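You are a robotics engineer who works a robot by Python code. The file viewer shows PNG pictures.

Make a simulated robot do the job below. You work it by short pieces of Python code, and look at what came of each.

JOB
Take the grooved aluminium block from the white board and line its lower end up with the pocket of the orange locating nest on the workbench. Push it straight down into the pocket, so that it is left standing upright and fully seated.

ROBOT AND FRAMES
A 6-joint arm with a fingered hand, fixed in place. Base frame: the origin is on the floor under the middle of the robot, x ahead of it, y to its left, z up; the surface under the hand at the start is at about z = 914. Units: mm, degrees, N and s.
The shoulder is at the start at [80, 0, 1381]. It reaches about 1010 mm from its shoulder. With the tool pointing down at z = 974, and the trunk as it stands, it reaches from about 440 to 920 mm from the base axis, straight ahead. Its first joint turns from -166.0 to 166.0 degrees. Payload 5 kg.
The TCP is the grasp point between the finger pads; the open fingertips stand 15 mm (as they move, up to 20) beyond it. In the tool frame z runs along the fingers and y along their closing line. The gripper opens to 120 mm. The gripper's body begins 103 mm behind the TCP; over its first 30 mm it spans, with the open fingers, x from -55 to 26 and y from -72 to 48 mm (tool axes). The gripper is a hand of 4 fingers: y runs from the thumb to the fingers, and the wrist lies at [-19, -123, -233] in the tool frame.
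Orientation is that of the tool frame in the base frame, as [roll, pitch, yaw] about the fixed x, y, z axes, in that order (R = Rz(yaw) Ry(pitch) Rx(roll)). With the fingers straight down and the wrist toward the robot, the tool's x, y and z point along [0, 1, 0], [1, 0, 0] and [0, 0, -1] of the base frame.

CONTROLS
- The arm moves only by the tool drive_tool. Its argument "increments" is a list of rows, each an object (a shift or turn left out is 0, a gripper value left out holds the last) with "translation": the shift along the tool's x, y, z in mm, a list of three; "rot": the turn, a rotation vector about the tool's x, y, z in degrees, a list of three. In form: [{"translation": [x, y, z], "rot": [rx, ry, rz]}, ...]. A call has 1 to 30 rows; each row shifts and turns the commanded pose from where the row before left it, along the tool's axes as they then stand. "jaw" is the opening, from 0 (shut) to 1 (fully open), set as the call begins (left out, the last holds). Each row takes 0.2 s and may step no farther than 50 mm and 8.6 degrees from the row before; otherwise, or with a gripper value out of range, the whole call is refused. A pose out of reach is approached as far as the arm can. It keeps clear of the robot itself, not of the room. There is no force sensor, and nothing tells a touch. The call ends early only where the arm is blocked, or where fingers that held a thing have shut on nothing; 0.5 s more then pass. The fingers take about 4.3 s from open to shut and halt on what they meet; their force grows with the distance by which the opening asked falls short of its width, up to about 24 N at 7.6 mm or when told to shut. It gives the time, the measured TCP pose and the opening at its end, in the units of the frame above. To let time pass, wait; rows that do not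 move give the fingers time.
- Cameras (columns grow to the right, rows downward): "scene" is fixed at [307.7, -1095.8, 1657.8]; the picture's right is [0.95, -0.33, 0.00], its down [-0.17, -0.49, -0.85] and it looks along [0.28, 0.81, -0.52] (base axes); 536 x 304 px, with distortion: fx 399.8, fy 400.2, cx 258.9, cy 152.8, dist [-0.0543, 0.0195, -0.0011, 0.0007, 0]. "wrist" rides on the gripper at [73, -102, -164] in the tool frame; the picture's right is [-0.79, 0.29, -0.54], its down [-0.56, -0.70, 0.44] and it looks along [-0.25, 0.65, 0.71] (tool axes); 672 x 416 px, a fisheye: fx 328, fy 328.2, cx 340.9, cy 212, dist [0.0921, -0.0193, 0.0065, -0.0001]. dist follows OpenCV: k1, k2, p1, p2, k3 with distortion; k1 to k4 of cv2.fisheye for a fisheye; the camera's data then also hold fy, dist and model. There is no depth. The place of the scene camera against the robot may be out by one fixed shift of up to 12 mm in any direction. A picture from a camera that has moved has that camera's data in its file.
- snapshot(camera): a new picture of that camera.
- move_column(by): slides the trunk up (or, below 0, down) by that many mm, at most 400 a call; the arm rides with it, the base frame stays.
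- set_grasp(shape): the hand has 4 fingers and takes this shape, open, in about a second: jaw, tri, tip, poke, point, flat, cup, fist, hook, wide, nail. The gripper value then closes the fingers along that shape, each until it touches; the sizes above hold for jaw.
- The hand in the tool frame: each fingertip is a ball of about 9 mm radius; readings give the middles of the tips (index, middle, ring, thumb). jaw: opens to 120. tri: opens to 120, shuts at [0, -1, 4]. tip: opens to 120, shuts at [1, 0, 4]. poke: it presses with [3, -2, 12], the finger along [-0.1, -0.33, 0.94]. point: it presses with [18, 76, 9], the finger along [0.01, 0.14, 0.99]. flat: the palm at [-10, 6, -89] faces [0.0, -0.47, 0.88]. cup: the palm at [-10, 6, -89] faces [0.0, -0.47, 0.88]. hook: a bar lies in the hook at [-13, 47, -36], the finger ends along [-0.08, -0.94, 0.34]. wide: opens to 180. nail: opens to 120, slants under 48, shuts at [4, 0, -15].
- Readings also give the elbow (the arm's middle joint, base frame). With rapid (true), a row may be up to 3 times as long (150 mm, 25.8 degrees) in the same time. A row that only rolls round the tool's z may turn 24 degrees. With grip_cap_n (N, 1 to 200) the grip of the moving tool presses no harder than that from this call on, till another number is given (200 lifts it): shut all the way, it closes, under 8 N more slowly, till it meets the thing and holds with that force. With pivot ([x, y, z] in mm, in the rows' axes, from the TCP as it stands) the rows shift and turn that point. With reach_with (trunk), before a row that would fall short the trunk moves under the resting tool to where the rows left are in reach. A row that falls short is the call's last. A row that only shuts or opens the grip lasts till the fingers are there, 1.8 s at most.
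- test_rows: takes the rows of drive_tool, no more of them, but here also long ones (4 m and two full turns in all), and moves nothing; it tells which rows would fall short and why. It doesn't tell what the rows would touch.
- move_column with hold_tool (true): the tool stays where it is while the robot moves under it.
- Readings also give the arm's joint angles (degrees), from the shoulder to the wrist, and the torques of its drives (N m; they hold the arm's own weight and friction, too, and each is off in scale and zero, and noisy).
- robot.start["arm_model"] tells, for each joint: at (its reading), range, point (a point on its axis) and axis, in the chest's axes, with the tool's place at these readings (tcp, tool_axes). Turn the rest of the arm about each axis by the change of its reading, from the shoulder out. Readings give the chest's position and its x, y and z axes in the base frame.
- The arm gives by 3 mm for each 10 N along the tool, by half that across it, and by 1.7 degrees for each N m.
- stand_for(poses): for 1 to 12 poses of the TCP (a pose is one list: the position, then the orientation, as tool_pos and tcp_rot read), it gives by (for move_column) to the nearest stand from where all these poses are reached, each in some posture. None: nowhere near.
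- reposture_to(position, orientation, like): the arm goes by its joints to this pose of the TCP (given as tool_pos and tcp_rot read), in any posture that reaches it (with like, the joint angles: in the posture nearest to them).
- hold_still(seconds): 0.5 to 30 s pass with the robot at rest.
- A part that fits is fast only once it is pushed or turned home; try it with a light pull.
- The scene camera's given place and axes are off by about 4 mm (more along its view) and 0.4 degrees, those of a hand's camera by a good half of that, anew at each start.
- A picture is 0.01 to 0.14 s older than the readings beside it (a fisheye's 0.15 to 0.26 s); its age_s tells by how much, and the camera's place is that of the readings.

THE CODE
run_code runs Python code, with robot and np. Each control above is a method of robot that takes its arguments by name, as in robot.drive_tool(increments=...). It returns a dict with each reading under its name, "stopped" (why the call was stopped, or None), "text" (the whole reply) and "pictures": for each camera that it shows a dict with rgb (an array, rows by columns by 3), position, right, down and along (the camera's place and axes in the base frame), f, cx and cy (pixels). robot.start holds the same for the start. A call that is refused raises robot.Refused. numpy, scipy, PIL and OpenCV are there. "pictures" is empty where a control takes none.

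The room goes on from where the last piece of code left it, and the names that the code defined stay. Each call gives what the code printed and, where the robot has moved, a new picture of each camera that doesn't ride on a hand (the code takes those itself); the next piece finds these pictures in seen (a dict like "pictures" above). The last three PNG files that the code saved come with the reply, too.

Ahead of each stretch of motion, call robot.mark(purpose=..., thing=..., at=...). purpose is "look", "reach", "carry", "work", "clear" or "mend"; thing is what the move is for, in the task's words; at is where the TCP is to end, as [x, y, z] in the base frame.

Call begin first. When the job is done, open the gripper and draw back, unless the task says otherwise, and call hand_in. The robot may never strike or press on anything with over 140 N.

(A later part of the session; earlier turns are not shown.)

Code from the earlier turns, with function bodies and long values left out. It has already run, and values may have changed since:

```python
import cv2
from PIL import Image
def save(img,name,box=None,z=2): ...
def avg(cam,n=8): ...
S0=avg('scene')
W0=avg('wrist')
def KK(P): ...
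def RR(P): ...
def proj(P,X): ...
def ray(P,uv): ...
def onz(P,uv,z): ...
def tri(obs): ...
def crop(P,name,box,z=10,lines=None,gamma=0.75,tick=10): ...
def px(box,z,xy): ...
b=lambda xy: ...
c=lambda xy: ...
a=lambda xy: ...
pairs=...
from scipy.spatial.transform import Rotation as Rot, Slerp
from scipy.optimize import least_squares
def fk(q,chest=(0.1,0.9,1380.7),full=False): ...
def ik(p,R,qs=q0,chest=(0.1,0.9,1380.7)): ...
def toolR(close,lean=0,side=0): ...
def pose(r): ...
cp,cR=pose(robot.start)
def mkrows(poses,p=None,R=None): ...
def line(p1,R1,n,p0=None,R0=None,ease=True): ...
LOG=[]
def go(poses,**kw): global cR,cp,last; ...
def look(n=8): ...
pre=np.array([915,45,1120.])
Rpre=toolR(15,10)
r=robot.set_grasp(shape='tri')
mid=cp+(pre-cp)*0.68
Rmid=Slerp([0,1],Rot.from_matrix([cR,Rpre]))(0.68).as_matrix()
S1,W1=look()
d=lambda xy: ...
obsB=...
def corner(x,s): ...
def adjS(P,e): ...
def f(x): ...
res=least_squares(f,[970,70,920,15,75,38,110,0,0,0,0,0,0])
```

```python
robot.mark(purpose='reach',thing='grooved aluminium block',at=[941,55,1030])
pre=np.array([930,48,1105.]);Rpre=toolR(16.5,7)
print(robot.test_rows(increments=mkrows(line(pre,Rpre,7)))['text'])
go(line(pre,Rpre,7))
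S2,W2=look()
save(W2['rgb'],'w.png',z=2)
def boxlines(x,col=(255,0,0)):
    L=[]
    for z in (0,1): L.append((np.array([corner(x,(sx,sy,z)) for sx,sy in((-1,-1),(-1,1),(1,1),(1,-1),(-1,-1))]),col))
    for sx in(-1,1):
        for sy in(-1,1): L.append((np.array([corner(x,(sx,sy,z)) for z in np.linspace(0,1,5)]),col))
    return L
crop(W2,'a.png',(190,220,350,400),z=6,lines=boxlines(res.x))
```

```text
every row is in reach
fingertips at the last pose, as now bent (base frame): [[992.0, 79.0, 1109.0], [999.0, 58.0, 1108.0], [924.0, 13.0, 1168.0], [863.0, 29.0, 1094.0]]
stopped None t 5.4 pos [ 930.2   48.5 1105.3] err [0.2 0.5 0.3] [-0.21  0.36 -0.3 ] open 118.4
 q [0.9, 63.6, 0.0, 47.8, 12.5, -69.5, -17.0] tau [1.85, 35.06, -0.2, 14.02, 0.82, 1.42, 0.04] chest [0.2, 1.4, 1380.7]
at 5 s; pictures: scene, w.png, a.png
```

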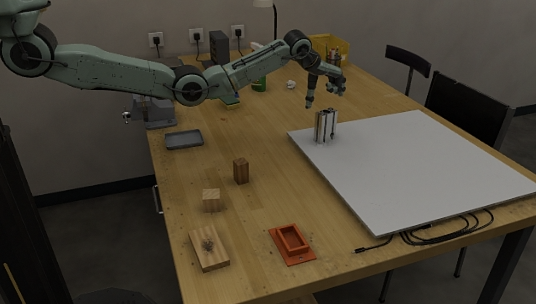

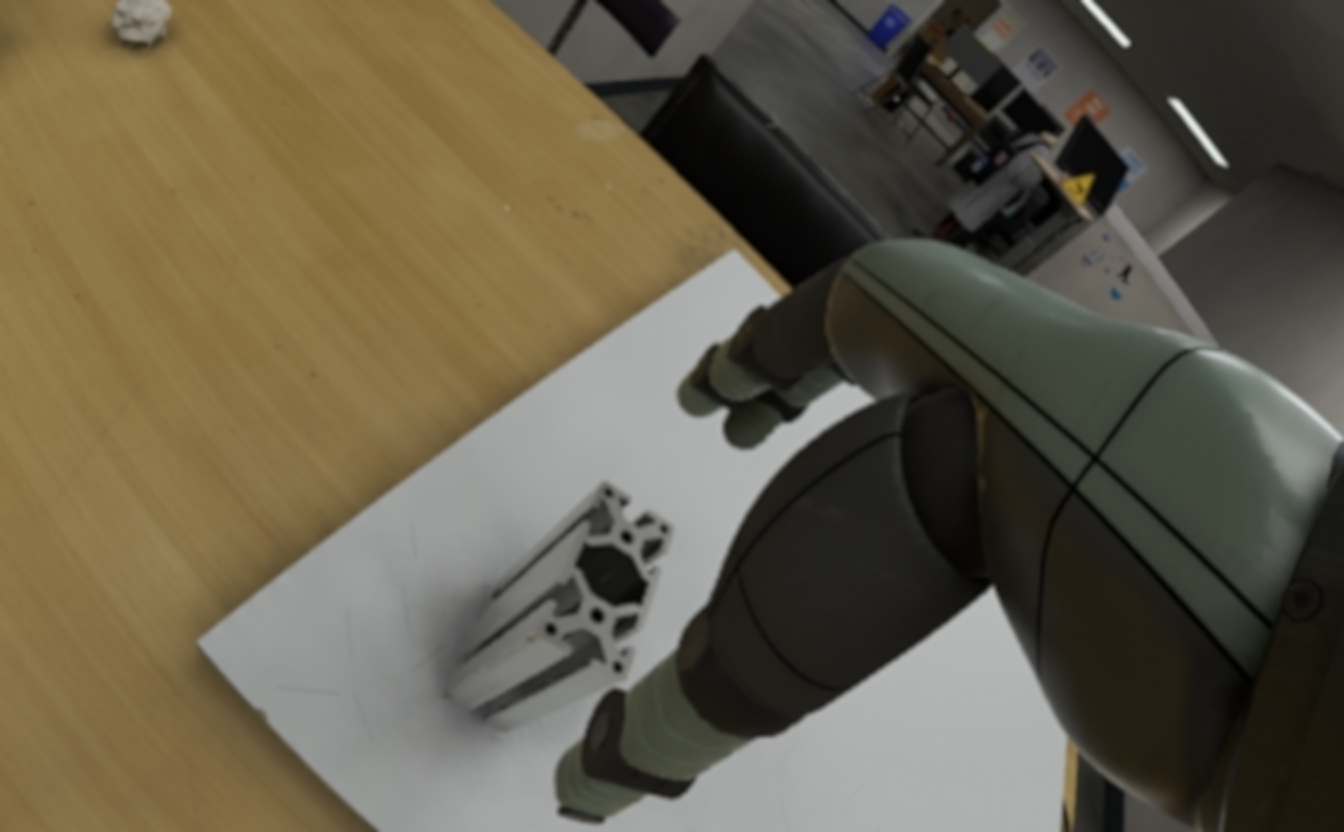

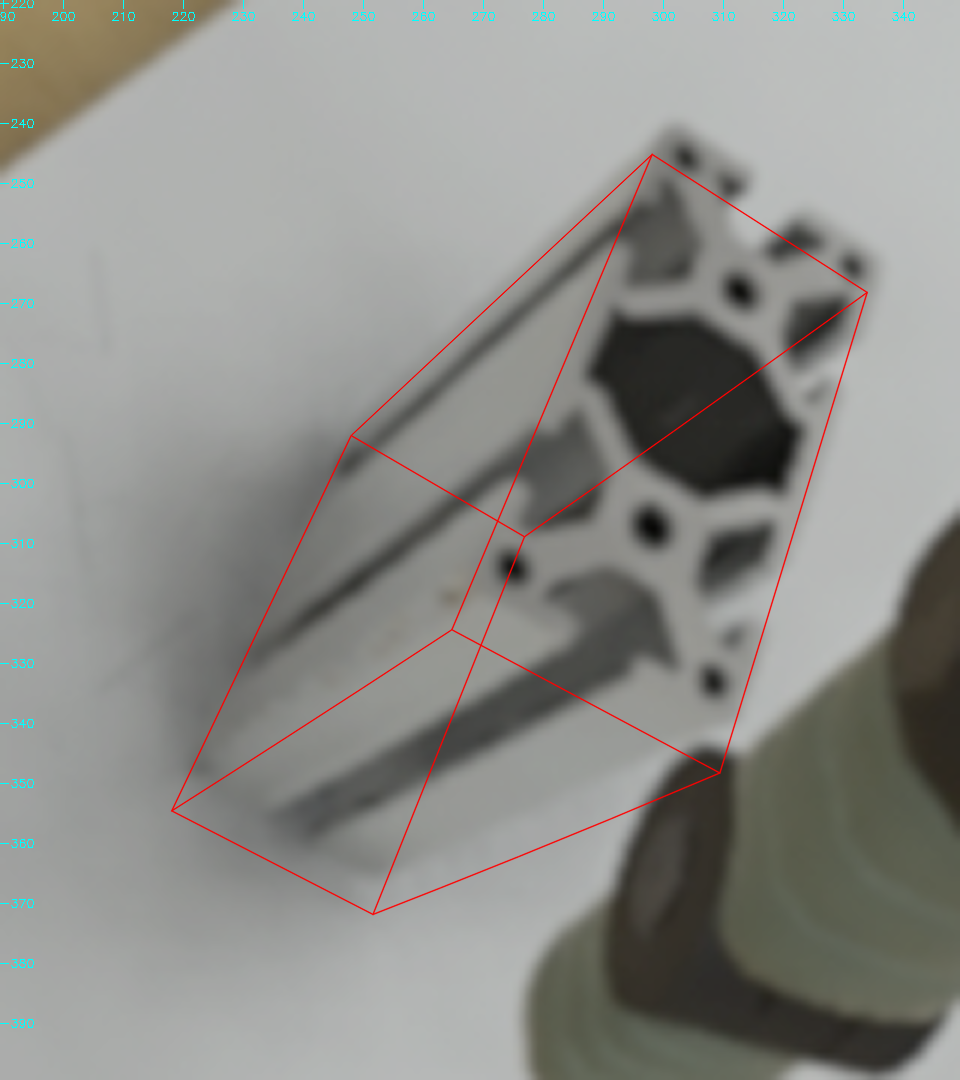

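```python
for P in (W0,W1,W2):
    print(P['tR'].T@(P['position']-P['tp']),Rot.from_matrix(P['tR'].T@RR(P).T).as_rotvec(degrees=True))
print(proj(W2,W2['tips']@W2['tR'].T+W2['tp']))
print(proj(S2,S2['tips']@S2['tR'].T+S2['tp']),proj(S1,S1['tips']@S1['tR'].T+S1['tp']))
def tile(items,name,h=12,z=14,cols=4):
    ims=[]
    for P,(u,v) in items:
        M=np.array([[1/z,0,u-h+0.5/z],[0,1/z,v-h+0.5/z]])
        im=cv2.warpAffine(P['rgb'],M,(2*h*z,2*h*z),flags=cv2.INTER_CUBIC|cv2.WARP_INVERSE_MAP)
        im=(255*(im/255.)**.75).astype(np.uint8).copy()
        cv2.drawMarker(im,(h*z,h*z),(255,0,0),cv2.MARKER_CROSS,2*z,1); cv2.putText(im,'%.1f,%.1f'%(u,v),(5,15),0,.5,(0,255,255),1); ims.append(im)
    while len(ims)%cols: ims.append(ims[0]*0)
    Image.fromarray(np.vstack([np.hstack(ims[i:i+cols]) for i in range(0,len(ims),cols)])).save(name)
tile([(W1,(89,178)),(W2,(98.5,320)),(S2,(286.3,131.6)),(W2,(349,198)),(W1,(315.5,62.5)),(W2,(367,124.5)),(S2,(418,109.7)),(W2,(373,212.5)),(W0,(497,16.5)),(W1,(526,106)),(W2,(557.5,146.5)),(S2,(308,105))],'a.png')
```

```text
[  74.99 -101.9  -163.27] [-34.98  48.02 140.41]
[  73.68 -101.77 -161.35] [-34.8   47.88 140.61]
[  75.54 -101.03 -161.92] [-34.75  48.1  140.53]
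[[355.4  200.65]
 [375.34 216.24]
 [460.01 288.81]
 [302.87 392.76]]
[[333.1   90.19]
 [337.53  92.46]
 [325.74  83.12]
 [305.61 103.78]] [[323.86 106.78]
 [328.26 109.7 ]
 [311.65  99.63]
 [289.08 121.51]]
at 5 s; pictures: a.png
```

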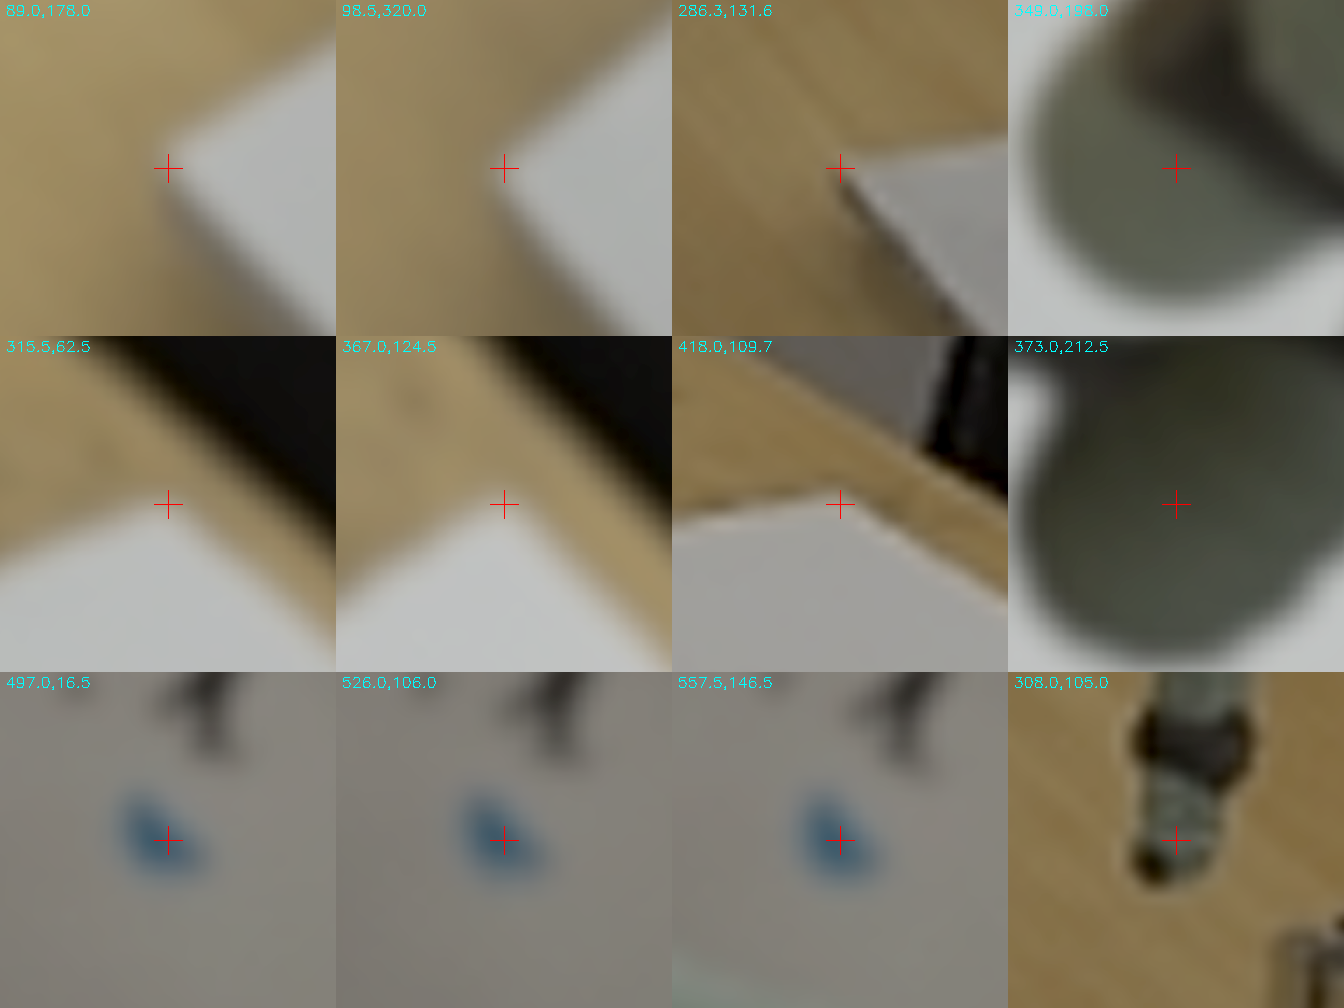

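```python
e2=lambda xy:px((190,220),6,xy)
def adjW(P,m,n=np.zeros(6)):
    Q=dict(P);Q['position']=P['position']+P['tR']@m[:3]+n[:3];Rr=Rot.from_rotvec(P['tR']@m[3:6]+n[3:6],degrees=True)
    for k in('right','down','along'):Q[k]=Rr.apply(P[k])
    return Q
hc=0.5;hx=0.885;hy=0.77
holes={(-hc,0):((491,370),(651,526)),(hc,0):((598,220),(740,290)),(-hx,hy):((346,371),(513,567)),(-hx,-hy):((547,492),(713,682)),(hx,hy):((545,115),(686,157)),(hx,-hy):((722,226),(853,265))}
free={'b1':[(1,(88.5,177.5)),(2,(98,319.7)),('S',(286.0,131.3))],'b2':[(1,(315,62)),(2,(366.8,123.5)),('S',(418,109))],
'mag':[(0,(496.2,16.3)),(1,(525.7,106)),(2,(557.3,146.5))]}
for k,(p,q) in pairs.items(): free[k]=[('S',b(p)),(0,c(q))]
tipsO=np.mean([r['fingertips'] for r in LOG]+[[[10.4, 67.9, 3.3], [-10.5, 69.2, 5.4], [-32.5, -7.3, -62.2], [0.0, -70.2, 0.8]]],0);print(tipsO)
Ws=[W0,W1,W2]
def f(x,v=False):
    C={'S':adjS(S0,x[7:13])}
    for i in range(3): C[i]=adjW(Ws[i],x[13:19],x[21+6*i:27+6*i])
    r=[]
    for P,s,uv in obsB:
        k='S' if P is S0 else (0 if P is W0 else 1)
        r+=list((proj(C[k],corner(x,s))[0]-uv)/(0.6 if k=='S' else 1.2))
    for s,uv in [((1,1,1),(672,122)),((1,-1,1),(882,258)),((-1,-1,0),(388,885)),((-1,1,0),(188,780))]:
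        r+=list((proj(C[2],corner(x,s))[0]-e2(uv))/1.2)
    for (sx,sy),(p,q) in holes.items():
        s=(sx,sy,1) if sy==0 else (np.sign(sx)*x[19],np.sign(sy)*x[20],1)
        r+=list((proj(C[1],corner(x,s))[0]-d(p))/0.3)+list((proj(C[2],corner(x,s))[0]-e2(q))/0.3)
    for k,o in free.items():
        X,e=tri([(C[i],uv) for i,uv in o])
        for i,uv in o: r+=list((proj(C[i],X)[0]-uv)/0.5)
        if k.startswith('spot'): r.append((X[2]-914)/2)
        if v: print(k,X)
    for i in range(3):
        r+=list((proj(C[i],tipsO[[0,1,3]]@Ws[i]['tR'].T+Ws[i]['tp'])-[(349,197.5),(372.5,212.7),(296,392)]).ravel()/np.array([2.5]*4+[6]*2))
    for P,uv in ((S0,(254,185.5)),(S1,(291.8,122.8)),(S2,(307.8,105))):
        r+=list((proj(C['S'],tipsO[3]@P['tR'].T+P['tp'])[0]-uv)/0.7)
    return np.r_[r,x[7:10]/8,x[10:13]/0.4,(x[4]-2*x[5])/2,x[13:16]/2.5,x[16:19]/.25,(x[21:].reshape(-1,6)/[.5,.5,.5,.12,.12,.12]).ravel()]
res2=least_squares(f,np.r_[res.x,np.zeros(6),hx,hy,np.zeros(18)]);x2=res2.x
print(x2[:7],x2[7:13],x2[13:21],x2[21:].reshape(-1,6),sep='\n');print(f(x2,True))
crop(adjW(W2,x2[13:19],x2[33:39]),'a.png',(190,220,350,400),z=6,lines=boxlines(x2))
```

```text
[[ 10.4   67.9    3.3 ]
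 [-10.5   69.2    5.4 ]
 [-32.57  -7.83 -64.07]
 [  0.   -70.2    0.8 ]]
[950.35  53.7  937.87  15.74  76.92  37.51 111.91]
[-8.62  7.56  0.53 -0.02 -0.18 -0.07]
[-2.64  1.41 -0.32 -0.02  0.22  0.35  0.88  0.77]
[[-0.07 -0.05 -0.21 -0.09 -0.03  0.05]
 [ 0.54  0.08  0.57  0.19 -0.06 -0.21]
 [-0.42 -0.16 -0.33 -0.05  0.11  0.1 ]]
b1 [843.63 157.2  933.3 ]
b2 [1457.64  158.4   937.18]
mag [ 5508.22 -1479.58   896.58]
baseFL [ 592.56 -321.22  915.79]
baseNR [ 671.18 -460.45  919.39]
inFL [ 612.82 -353.42  939.11]
inFR [ 651.37 -353.23  940.91]
inNR [ 650.38 -428.6   941.81]
inNL [ 611.66 -429.07  941.73]
screw [ 631.77 -451.    921.34]
spot [ 570.81 -400.98  913.19]
spot2 [ 686.75 -395.04  914.09]
spot3 [ 701.6  -370.03  914.05]
[-0.17 -0.05  0.59  0.28  0.19 -0.01  0.31  0.08 -0.   -0.62 -0.39 -0.74
  0.36 -0.11 -0.8   1.35 -1.06 -0.12 -0.43  0.09 -0.52 -0.36 -0.26  0.3
  0.11  0.22  0.27 -0.29 -0.14 -0.78  0.26 -0.16  0.08 -0.29 -0.04 -0.59
  0.25 -0.62  0.39 -0.12 -0.11  0.11  0.18  0.38 -0.29  0.06 -0.8   0.27
  0.66  0.25  0.32 -0.28  0.75  0.69  0.01 -0.03 -0.49 -0.62 -0.59  0.31
 -1.08 -0.7  -0.2   0.92  0.38  0.07  0.31  0.59 -0.6  -0.03  0.14 -0.39
  0.25 -0.63 -0.48  0.97  0.17 -0.41  0.12 -0.   -0.18  0.18  0.35 -0.14
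 -0.41  0.57  0.05  0.02 -0.06  0.02  0.04  0.02 -0.05  0.   -0.17  0.15
  0.23 -0.45 -0.28  0.17  0.39 -0.66  0.12  0.   -0.14  0.14 -0.1   0.07
  0.16 -0.26 -0.4  -0.    0.06  0.02 -0.11  0.05  0.02  0.04  0.   -0.08
  0.03  0.19  0.47 -1.14  0.62 -0.09 -0.24  0.21 -0.3  -1.   -0.17  0.05
 -0.25  1.49  0.42  0.18  0.58  0.56 -0.05  0.28 -0.21 -0.18 -0.21  0.12
 -0.24 -1.08  0.94  0.07 -0.06 -0.46 -0.17  0.95 -1.06  0.56 -0.13 -0.08
  0.89  1.41 -0.14 -0.11 -0.42 -0.78 -0.22  0.46  1.09  0.16  1.14  1.59
 -0.53 -1.78 -0.85 -0.31 -0.66 -0.4   0.91  0.8 ]
at 5 s; pictures: a.png
```

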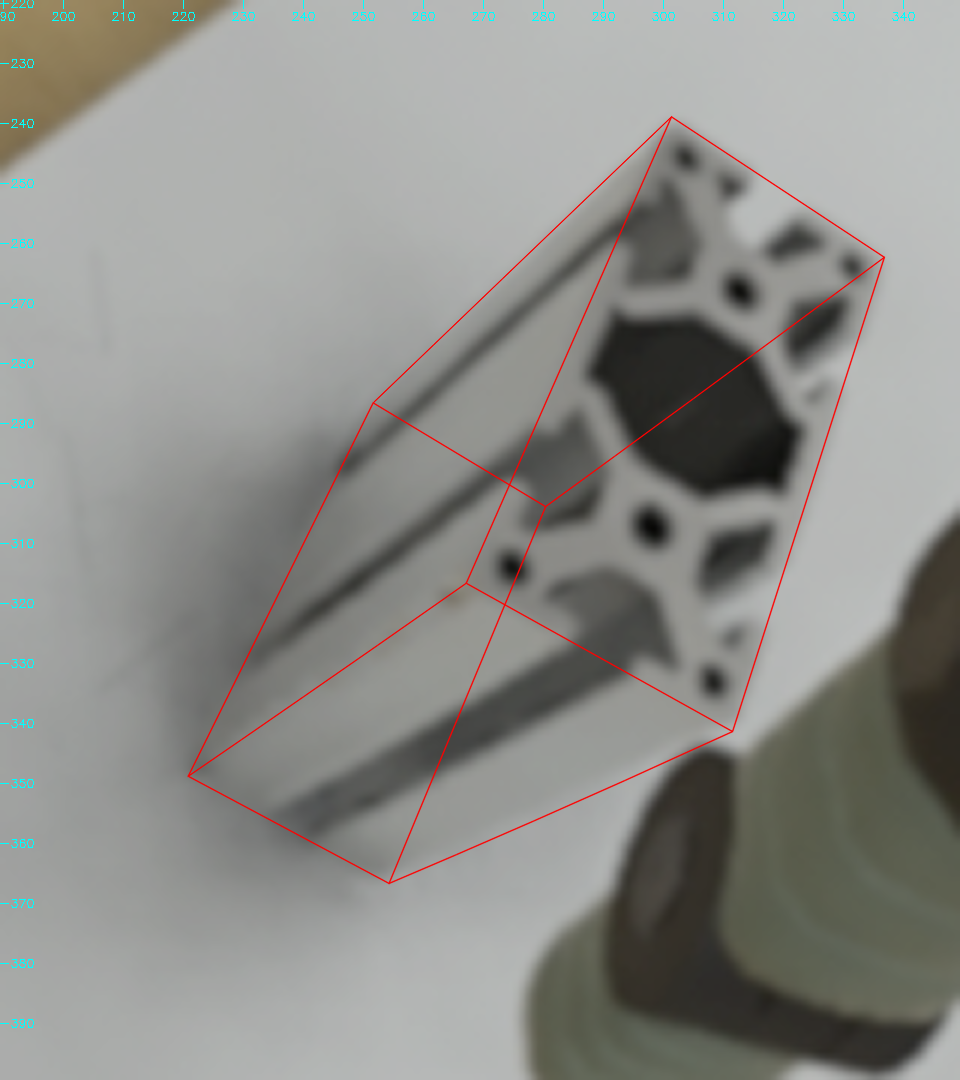

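```python
G=np.array([950.,53.6,1028])
def descent(Rg):
    sl=Slerp([0,1],Rot.from_matrix([cR,Rg]));out=[]
    for s,z in ((.35,1098),(.75,1086),(1,1070),(1,1053),(1,1038),(1,1028)):
        p=cp+(G-cp)*s;p[2]=z;out.append((p,sl(s).as_matrix()))
    return out
for lean in (5,6,7,8,10):
    print(lean,robot.test_rows(increments=mkrows(descent(toolR(15.7,lean))))['text'],ik(G,toolR(15.7,lean)))
```

```text
5 every row is in reach
fingertips at the last pose, as now bent (base frame): [[1012.0, 83.0, 1029.0], [1019.0, 62.0, 1028.0], [945.0, 19.0, 1092.0], [883.0, 36.0, 1019.0]] (array([  0.37,  71.18,   0.  ,  19.14,  13.94, -50.3 , -21.08]), np.float64(1.2768067338095737e-11))
6 every row is in reach
fingertips at the last pose, as now bent (base frame): [[1012.0, 83.0, 1030.0], [1019.0, 62.0, 1030.0], [944.0, 19.0, 1091.0], [883.0, 36.0, 1018.0]] (array([  0.45,  68.39,   0.  ,  24.76,  13.92, -52.12, -20.6 ]), np.float64(5.3388354475902566e-12))
7 every row is in reach
fingertips at the last pose, as now bent (base frame): [[1012.0, 83.0, 1032.0], [1019.0, 62.0, 1031.0], [943.0, 18.0, 1091.0], [883.0, 36.0, 1017.0]] (array([  0.53,  66.44,   0.  ,  28.5 ,  14.1 , -52.95, -20.42]), np.float64(2.4185609276094423e-13))
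8 every row is in reach
fingertips at the last pose, as now bent (base frame): [[1012.0, 83.0, 1033.0], [1019.0, 62.0, 1032.0], [942.0, 18.0, 1091.0], [883.0, 36.0, 1016.0]] (array([  0.62,  64.83,   0.  ,  31.49,  14.35, -53.37, -20.36]), np.float64(5.416016575850571e-13))
10 every row is in reach
fingertips at the last pose, as now bent (base frame): [[1012.0, 83.0, 1035.0], [1019.0, 62.0, 1035.0], [940.0, 18.0, 1090.0], [884.0, 36.0, 1013.0]] (array([  0.78,  62.15,   0.  ,  36.23,  14.97, -53.53, -20.42]), np.float64(4.544955328068574e-13))
at 5 s; pictures: scene
```

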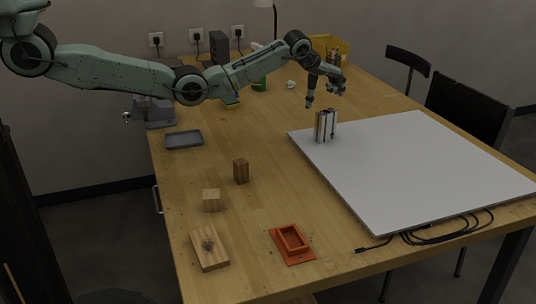

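```python
robot.mark(purpose='reach',thing='grooved aluminium block',at=G.tolist())
Rg=toolR(15.7,6)
go(descent(Rg),jaw=0.88)
S3,W3=look()
print(last['fingertips'])
mW=x2[13:19];eS=x2[7:13]
crop(adjW(W3,mW),'a.png',(200,130,460,410),z=4,lines=boxlines(x2),tick=20)
crop(adjS(S3,eS),'b.png',(295,75,360,150),z=13,lines=boxlines(x2))
```

```text
stopped None t 7.1 pos [ 950.6   55.1 1026.1] err [ 0.6  1.5 -1.9] [-0.12  0.07 -0.1 ] open 106.2
 q [0.3, 68.1, 0.0, 25.3, 13.7, -52.4, -20.4] tau [1.68, 36.19, -0.51, 14.82, 0.72, 1.27, 0.08] chest [0.2, 1.1, 1380.7]
[[10.7, 62.1, 5.1], [-11.0, 61.5, 4.7], [-32.6, -8.1, -65.0], [0.3, -63.1, 3.5]]
at 7 s; pictures: scene, a.png, b.png
```

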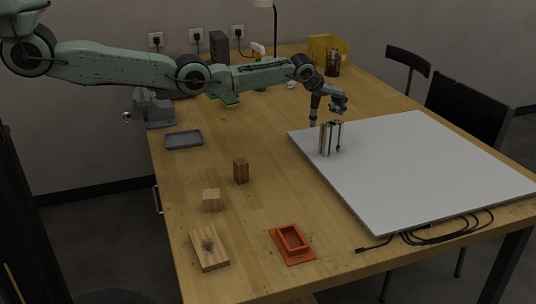

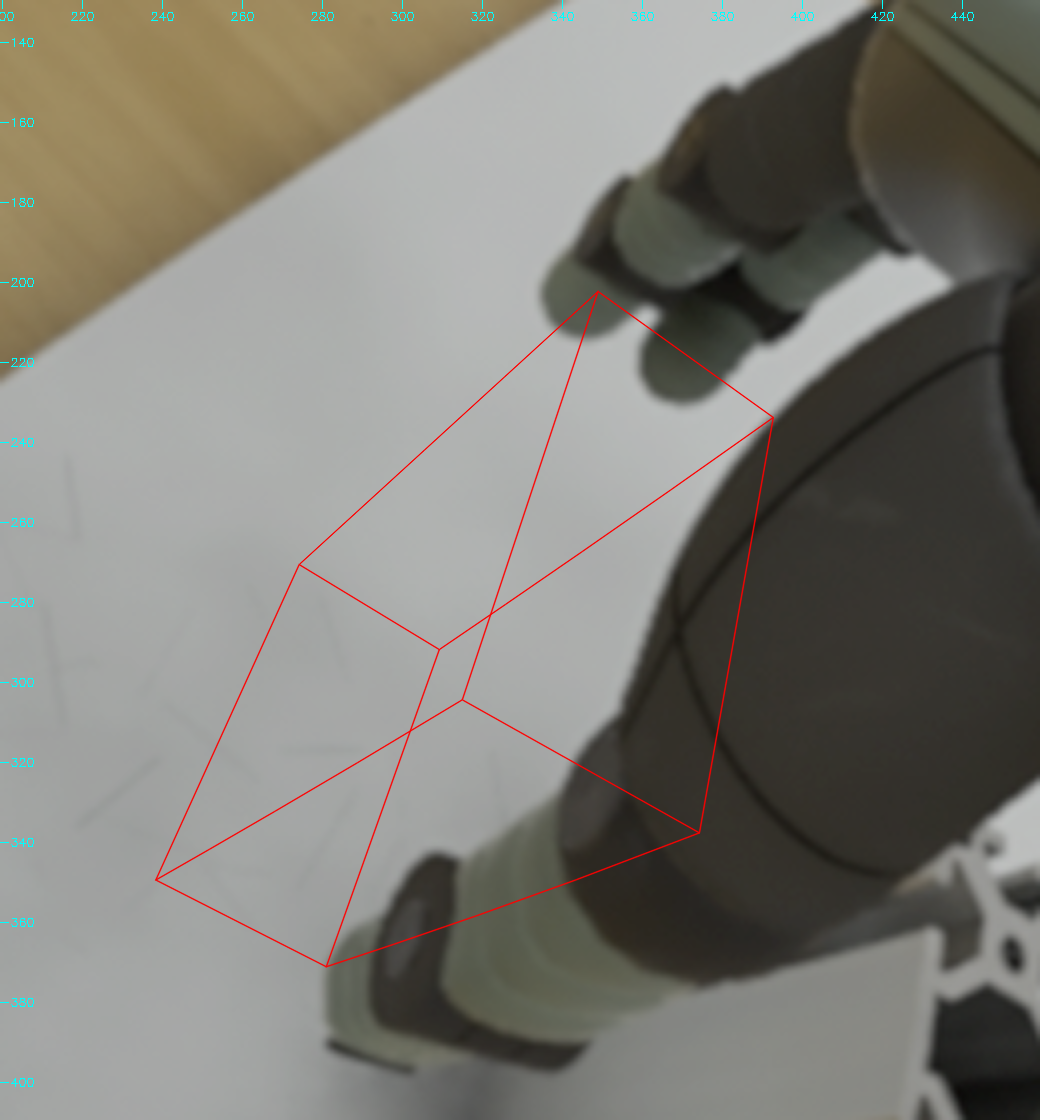

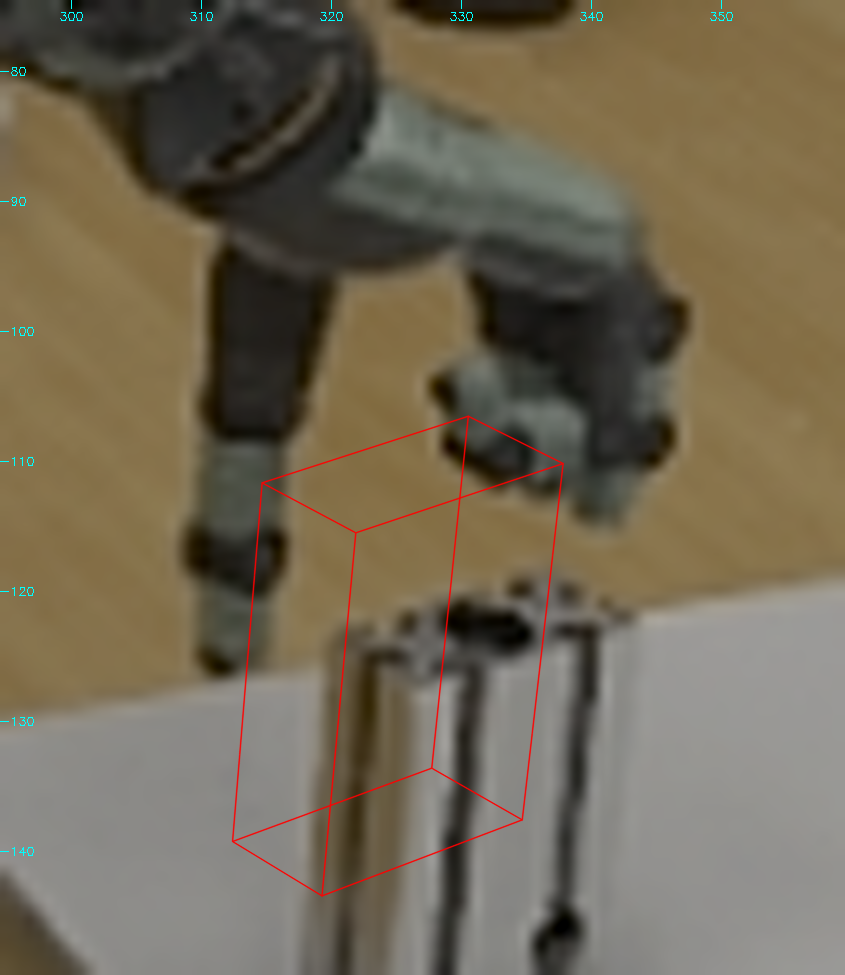

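```python
S3b,W3b=look()
print(np.abs(S3b['rgb'].astype(int)-S3['rgb']).max())
save(W3b['rgb'],'w.png',z=2)
crop(S3b,'b.png',(305,110,355,162),z=18)
df=np.abs(S3b['rgb'].astype(int)-S0['rgb']).clip(0,60)*4
save(df.astype(np.uint8),'a.png',z=2)
```

```text
3
at 7 s; pictures: w.png, b.png, a.png
```

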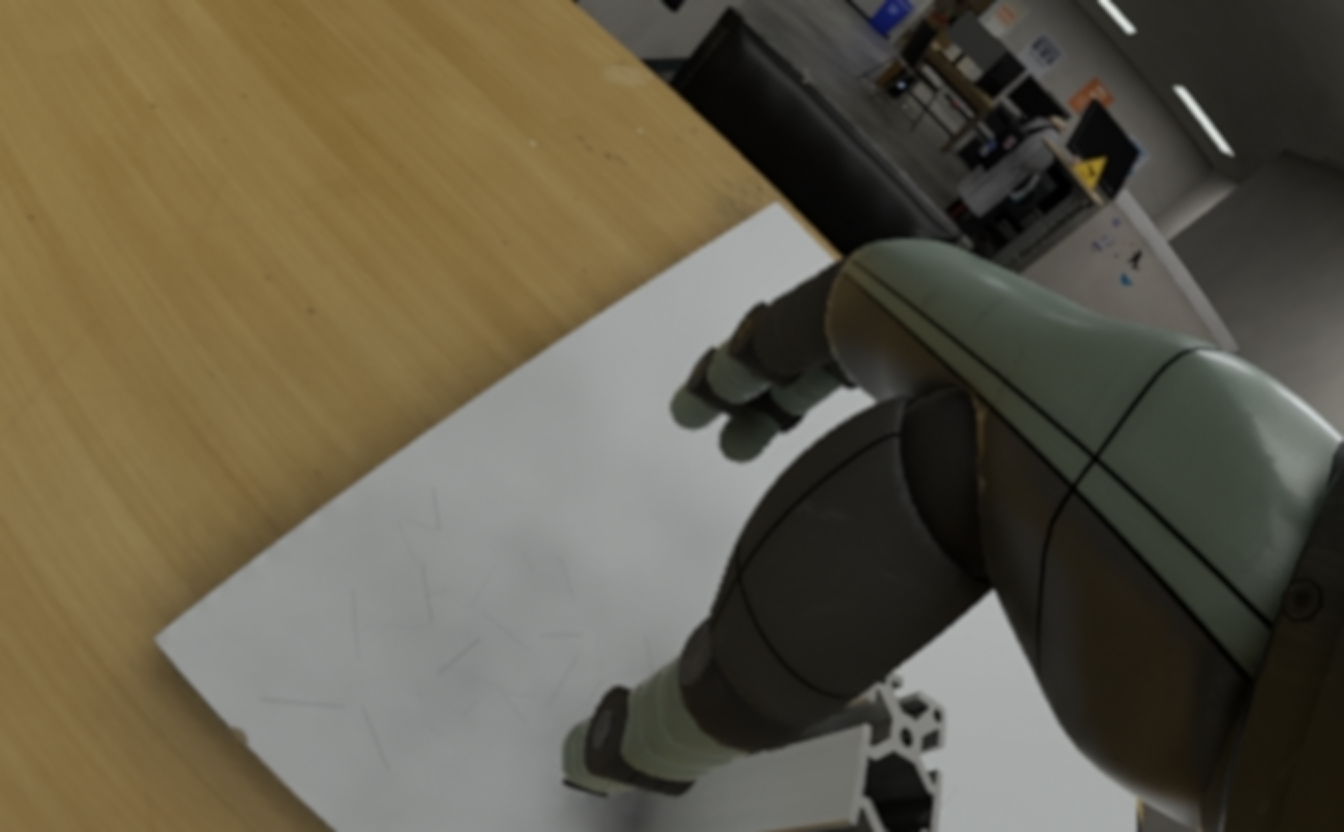

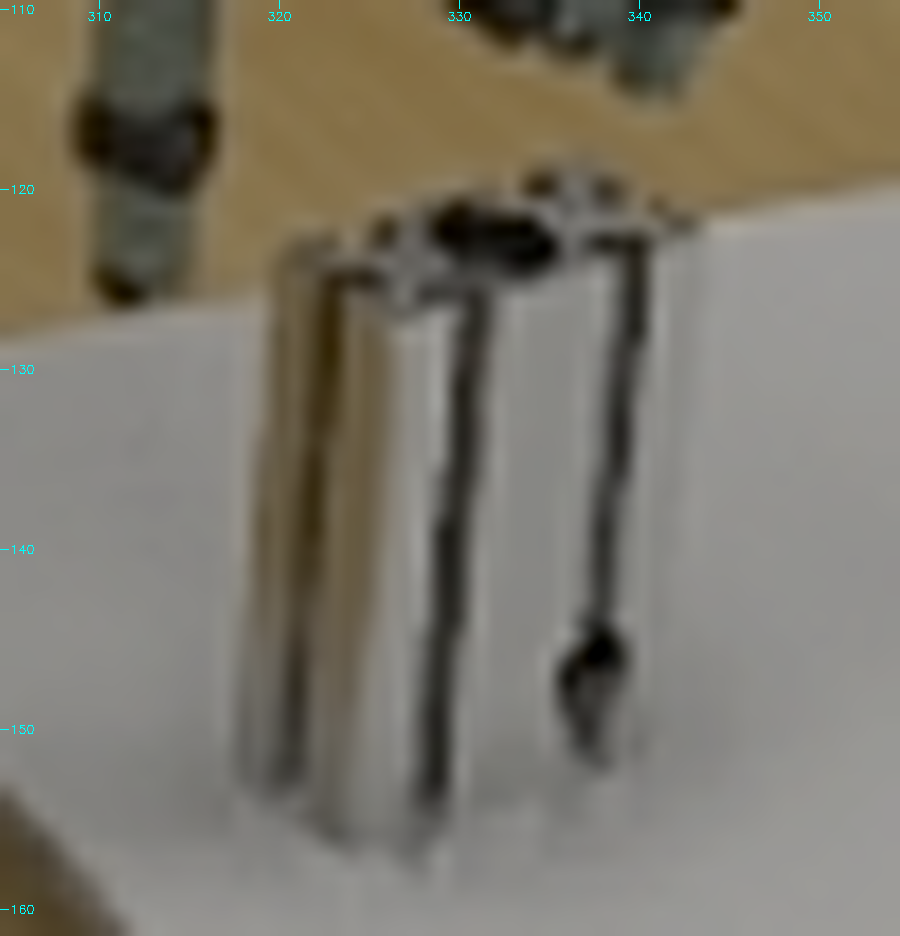

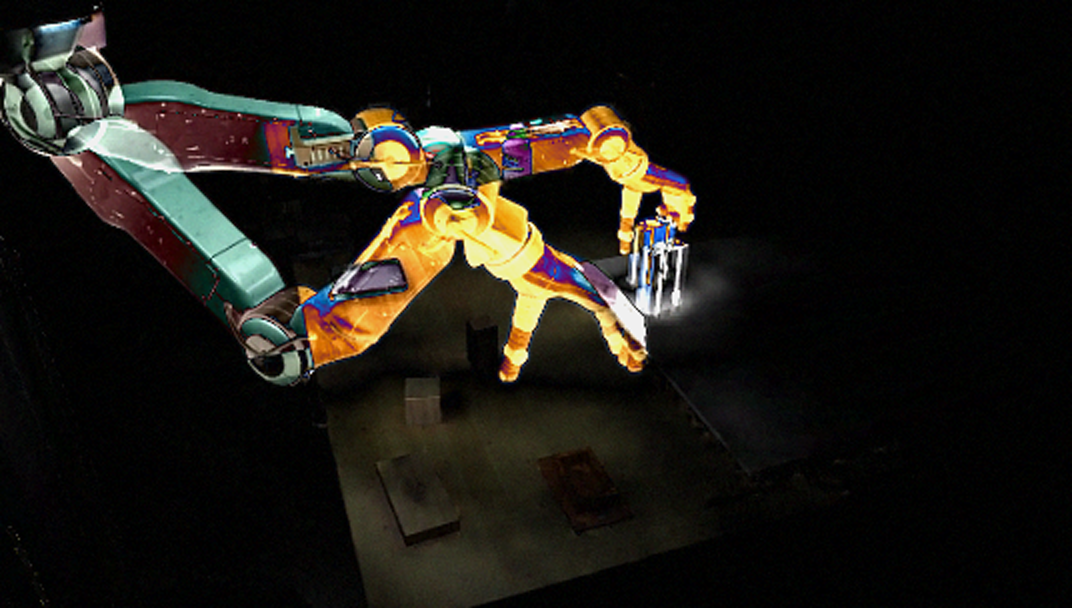

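```python
g=lambda xy:px((305,110),18,xy)
SS=adjS(S3b,eS);WW=adjW(W3b,mW)
ob=[(SS,(-1,1,1),g((275,250)),.6),(SS,(-1,-1,1),g((400,322)),.6),(SS,(1,-1,1),g((712,222)),.6),(SS,(1,1,1),g((580,160)),.6),(SS,(-1,-1,0),g((350,850)),.6),(SS,(-1,1,0),g((235,775)),.6),
 (WW,(0.5,0,1),px((200,130),4,(1014,953)),.5),(WW,(0.88,-.77,1),px((200,130),4,(1014,953)),1e6)]
def f(p):
    x=x2[:7].copy();x[[0,1,3]]=p
    return np.concatenate([(proj(P,corner(x,s))[0]-uv)/w for P,s,uv,w in ob])
r=least_squares(f,[930,-20,15]);x3=x2[:7].copy();x3[[0,1,3]]=r.x;print(x3,r.fun)
crop(WW,'a.png',(300,310,500,416),z=6,lines=boxlines(x3))
crop(SS,'b.png',(305,110,355,162),z=18,lines=boxlines(x3))
```

```text
[923.61 -38.36 937.87  13.6   76.92  37.51 111.91] [-0.65  0.62  0.15  1.33  0.2   1.11 -0.17 -0.14 -0.19  0.87 -1.3  -0.19
  0.17 -0.39  0.   -0.  ]
at 7 s; pictures: a.png, b.png
```

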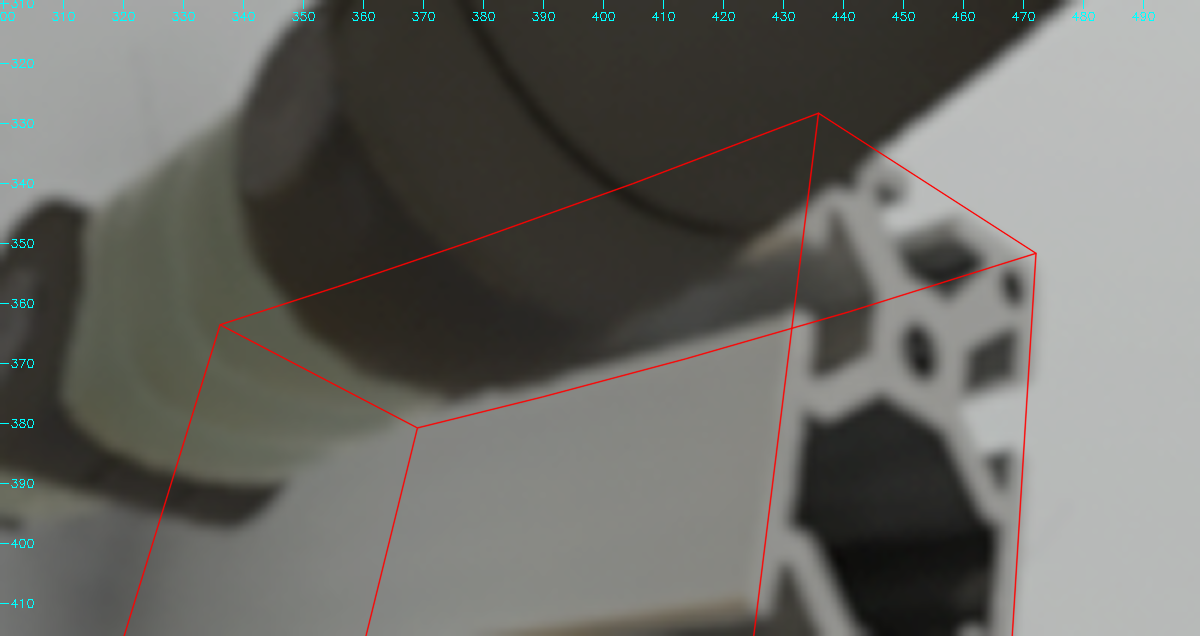

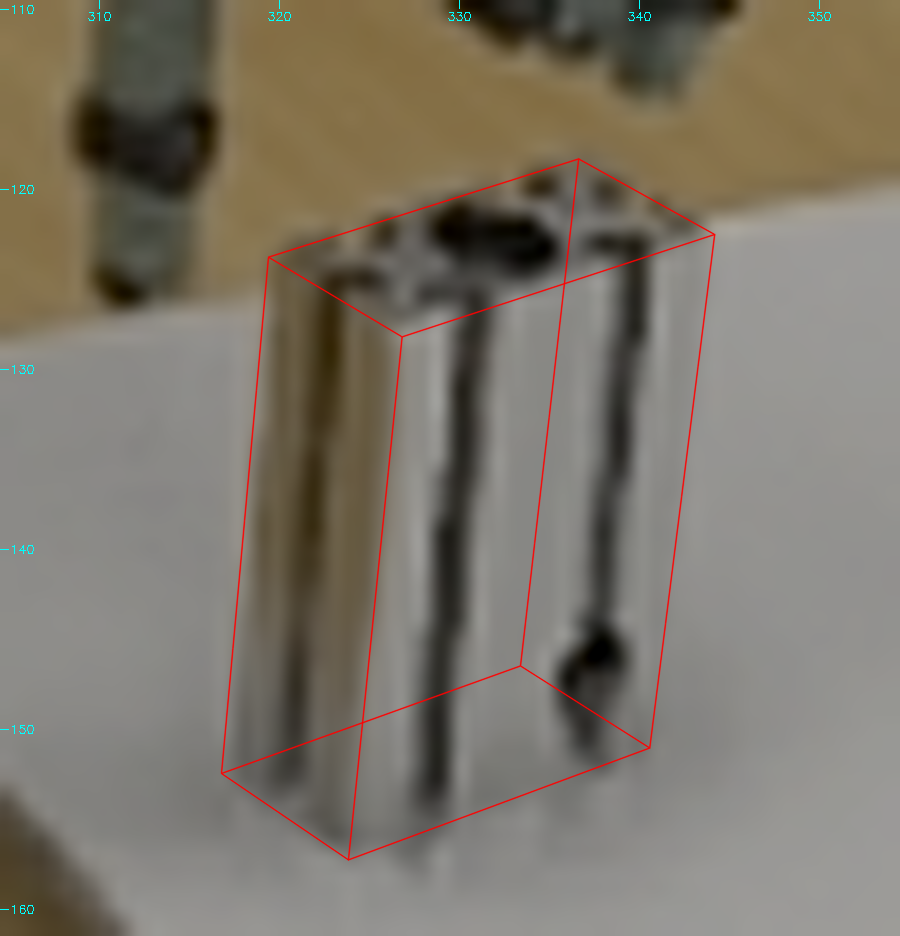

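```python
G=np.array([923.6,-38.6,1028]);Rg=toolR(15,5)
robot.mark(purpose='mend',thing='grooved aluminium block',at=G.tolist())
sl=Slerp([0,1],Rot.from_matrix([cR,Rg]));ps=[]
for s,z in ((0.02,1045),(.12,1068),(.38,1084),(.68,1089),(.9,1086),(1,1078)):
    p=cp+(G-cp)*s;p[2]=z;ps.append((p,sl(s).as_matrix()))
go(ps)
S4,W4=look()
crop(adjW(W4,mW),'a.png',(200,200,380,390),z=6,lines=boxlines(x3))
```

```text
stopped None t 8.7 pos [ 923.6  -39.4 1077.4] err [ 0.  -0.8 -0.6] [ 0.03 -0.1   0.3 ] open 106.2
 q [7.6, 63.2, 0.0, 44.6, 16.3, -68.7, -23.4] tau [1.31, 34.67, -0.27, 13.82, 0.78, 1.18, 0.05] chest [0.2, 0.8, 1380.7]
at 9 s; pictures: scene, a.png
```

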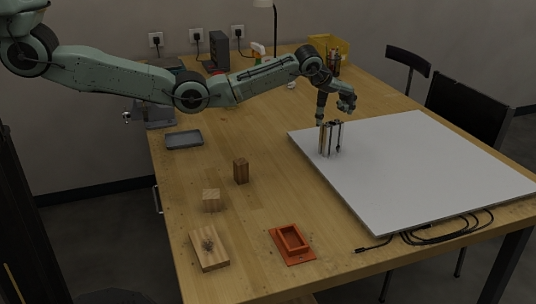

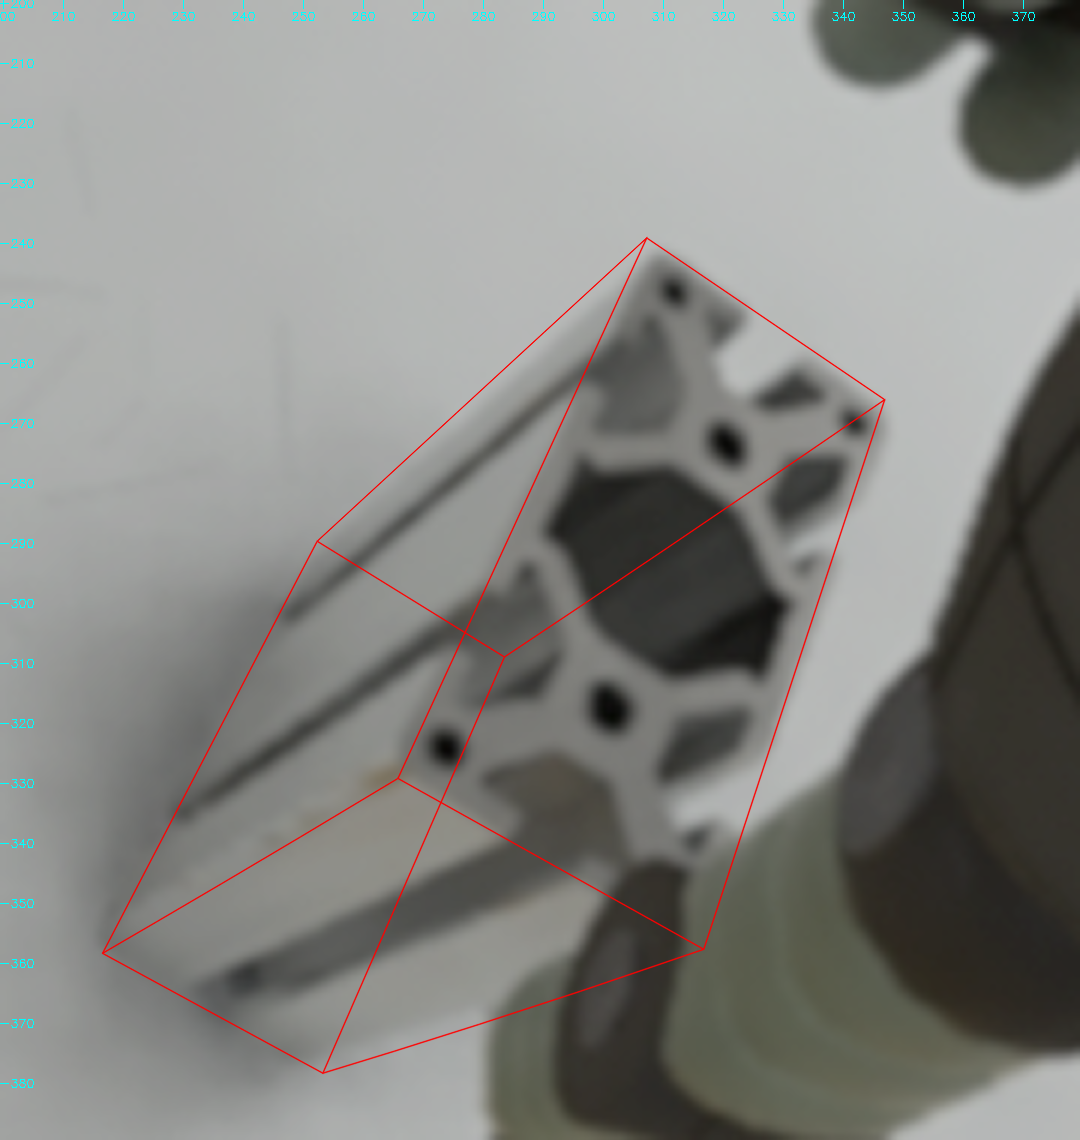

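```python
h=lambda xy:px((200,200),6,xy)
hx,hy=x2[19:21]
WW=adjW(W4,mW)
ob4=[((-.5,0,1),h((609,708))),((.5,0,1),h((727,445))),((-hx,hy,1),h((446,748))),((hx,hy,1),h((674,292))),((hx,-hy,1),h((854,423)))]
def f(p):
    x=x2[:7].copy();x[[0,1,3]]=p
    return np.concatenate([(proj(WW,corner(x,s))[0]-uv) for s,uv in ob4])
r=least_squares(f,[930,-20,15]);x4=x2[:7].copy();x4[[0,1,3]]=r.x;print(x4,r.fun)
assert np.linalg.norm(x4[:2]-G[:2])<4
G=np.array([x4[0],x4[1],1028]);Rg=toolR(x4[3],5)
robot.mark(purpose='reach',thing='grooved aluminium block',at=G.round(1).tolist())
go(line(G,Rg,4),jaw=0.82)
S5,W5=look()
print(last['fingertips'])
crop(adjW(W5,mW),'a.png',(200,130,460,410),z=4,lines=boxlines(x4),tick=20)
crop(adjS(S5,eS),'b.png',(300,85,365,160),z=13,lines=boxlines(x4))
```

```text
[923.42 -38.63 937.87  11.1   76.92  37.51 111.91] [ 0.1   0.2   0.17 -0.18 -0.57  0.4   0.1  -0.42  0.48 -0.24]
stopped None t 9.9 pos [ 922.3  -39.  1027.9] err [-1.12 -0.37 -0.1 ] [-0.14  0.18  0.1 ] open 97.3
 q [6.8, 60.0, 0.0, 42.9, 13.3, -63.2, -19.7] tau [1.54, 34.81, -0.18, 14.44, 0.68, 1.29, 0.05] chest [0.3, 1.1, 1380.7]
[[10.9, 57.7, 4.8], [-11.6, 57.7, 4.8], [-32.6, -8.1, -65.0], [0.4, -59.1, 3.7]]
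at 10 s; pictures: scene, a.png, b.png
```

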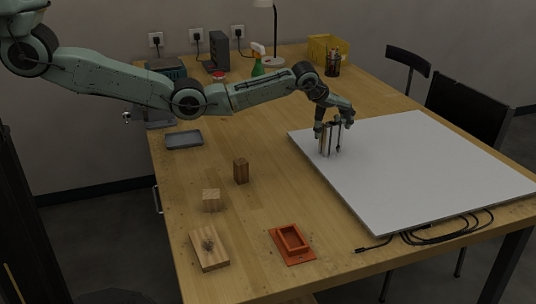

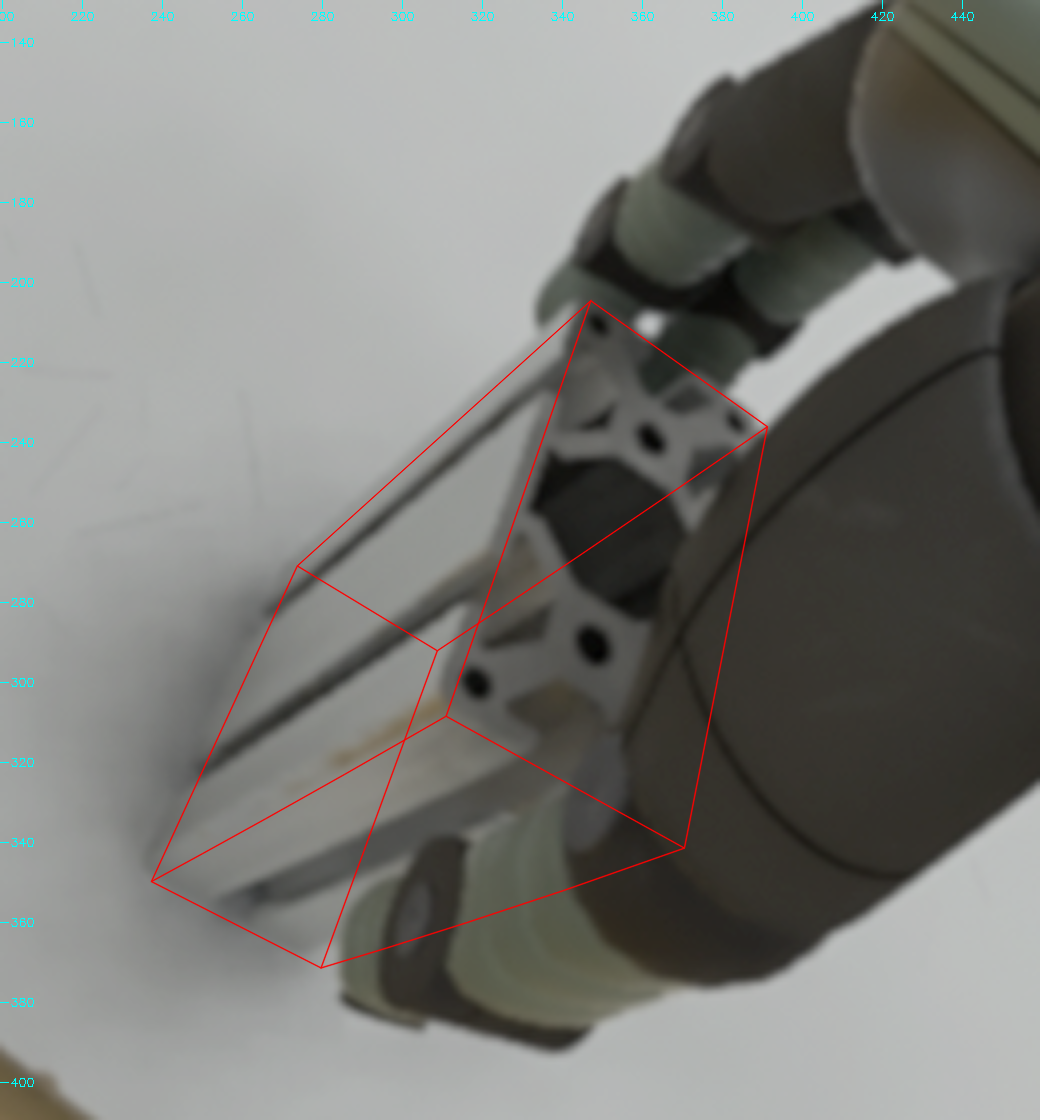

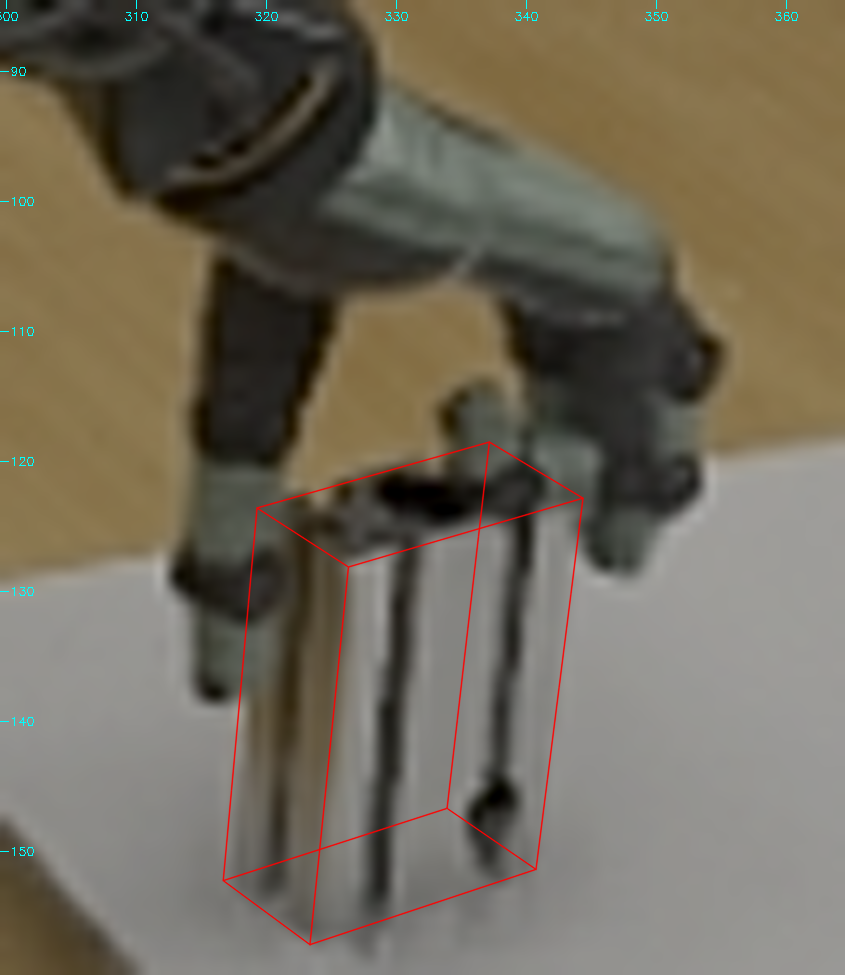

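```python
go([(cp,cR)],jaw=0)
print(last['fingertips'])
S6,W6=look()
crop(adjW(W6,mW),'a.png',(200,130,460,410),z=4,lines=boxlines(x4),tick=20)
crop(adjS(S6,eS),'b.png',(300,85,365,160),z=13,lines=boxlines(x4))
```

```text
stopped None t 11.8 pos [ 922.4  -39.  1028.1] err [-1.02 -0.37  0.1 ] [-0.14  0.18 -0.  ] open 67.5
 q [6.8, 60.1, 0.0, 42.9, 13.3, -63.2, -19.7] tau [2.09, 34.88, -0.41, 14.8, 0.73, 1.37, -0.04] chest [0.3, 1.1, 1380.7]
[[12.0, 43.4, 4.7], [-11.3, 43.3, 4.4], [-33.0, -8.2, -73.2], [0.5, -44.3, 4.7]]
at 12 s; pictures: scene, a.png, b.png
```

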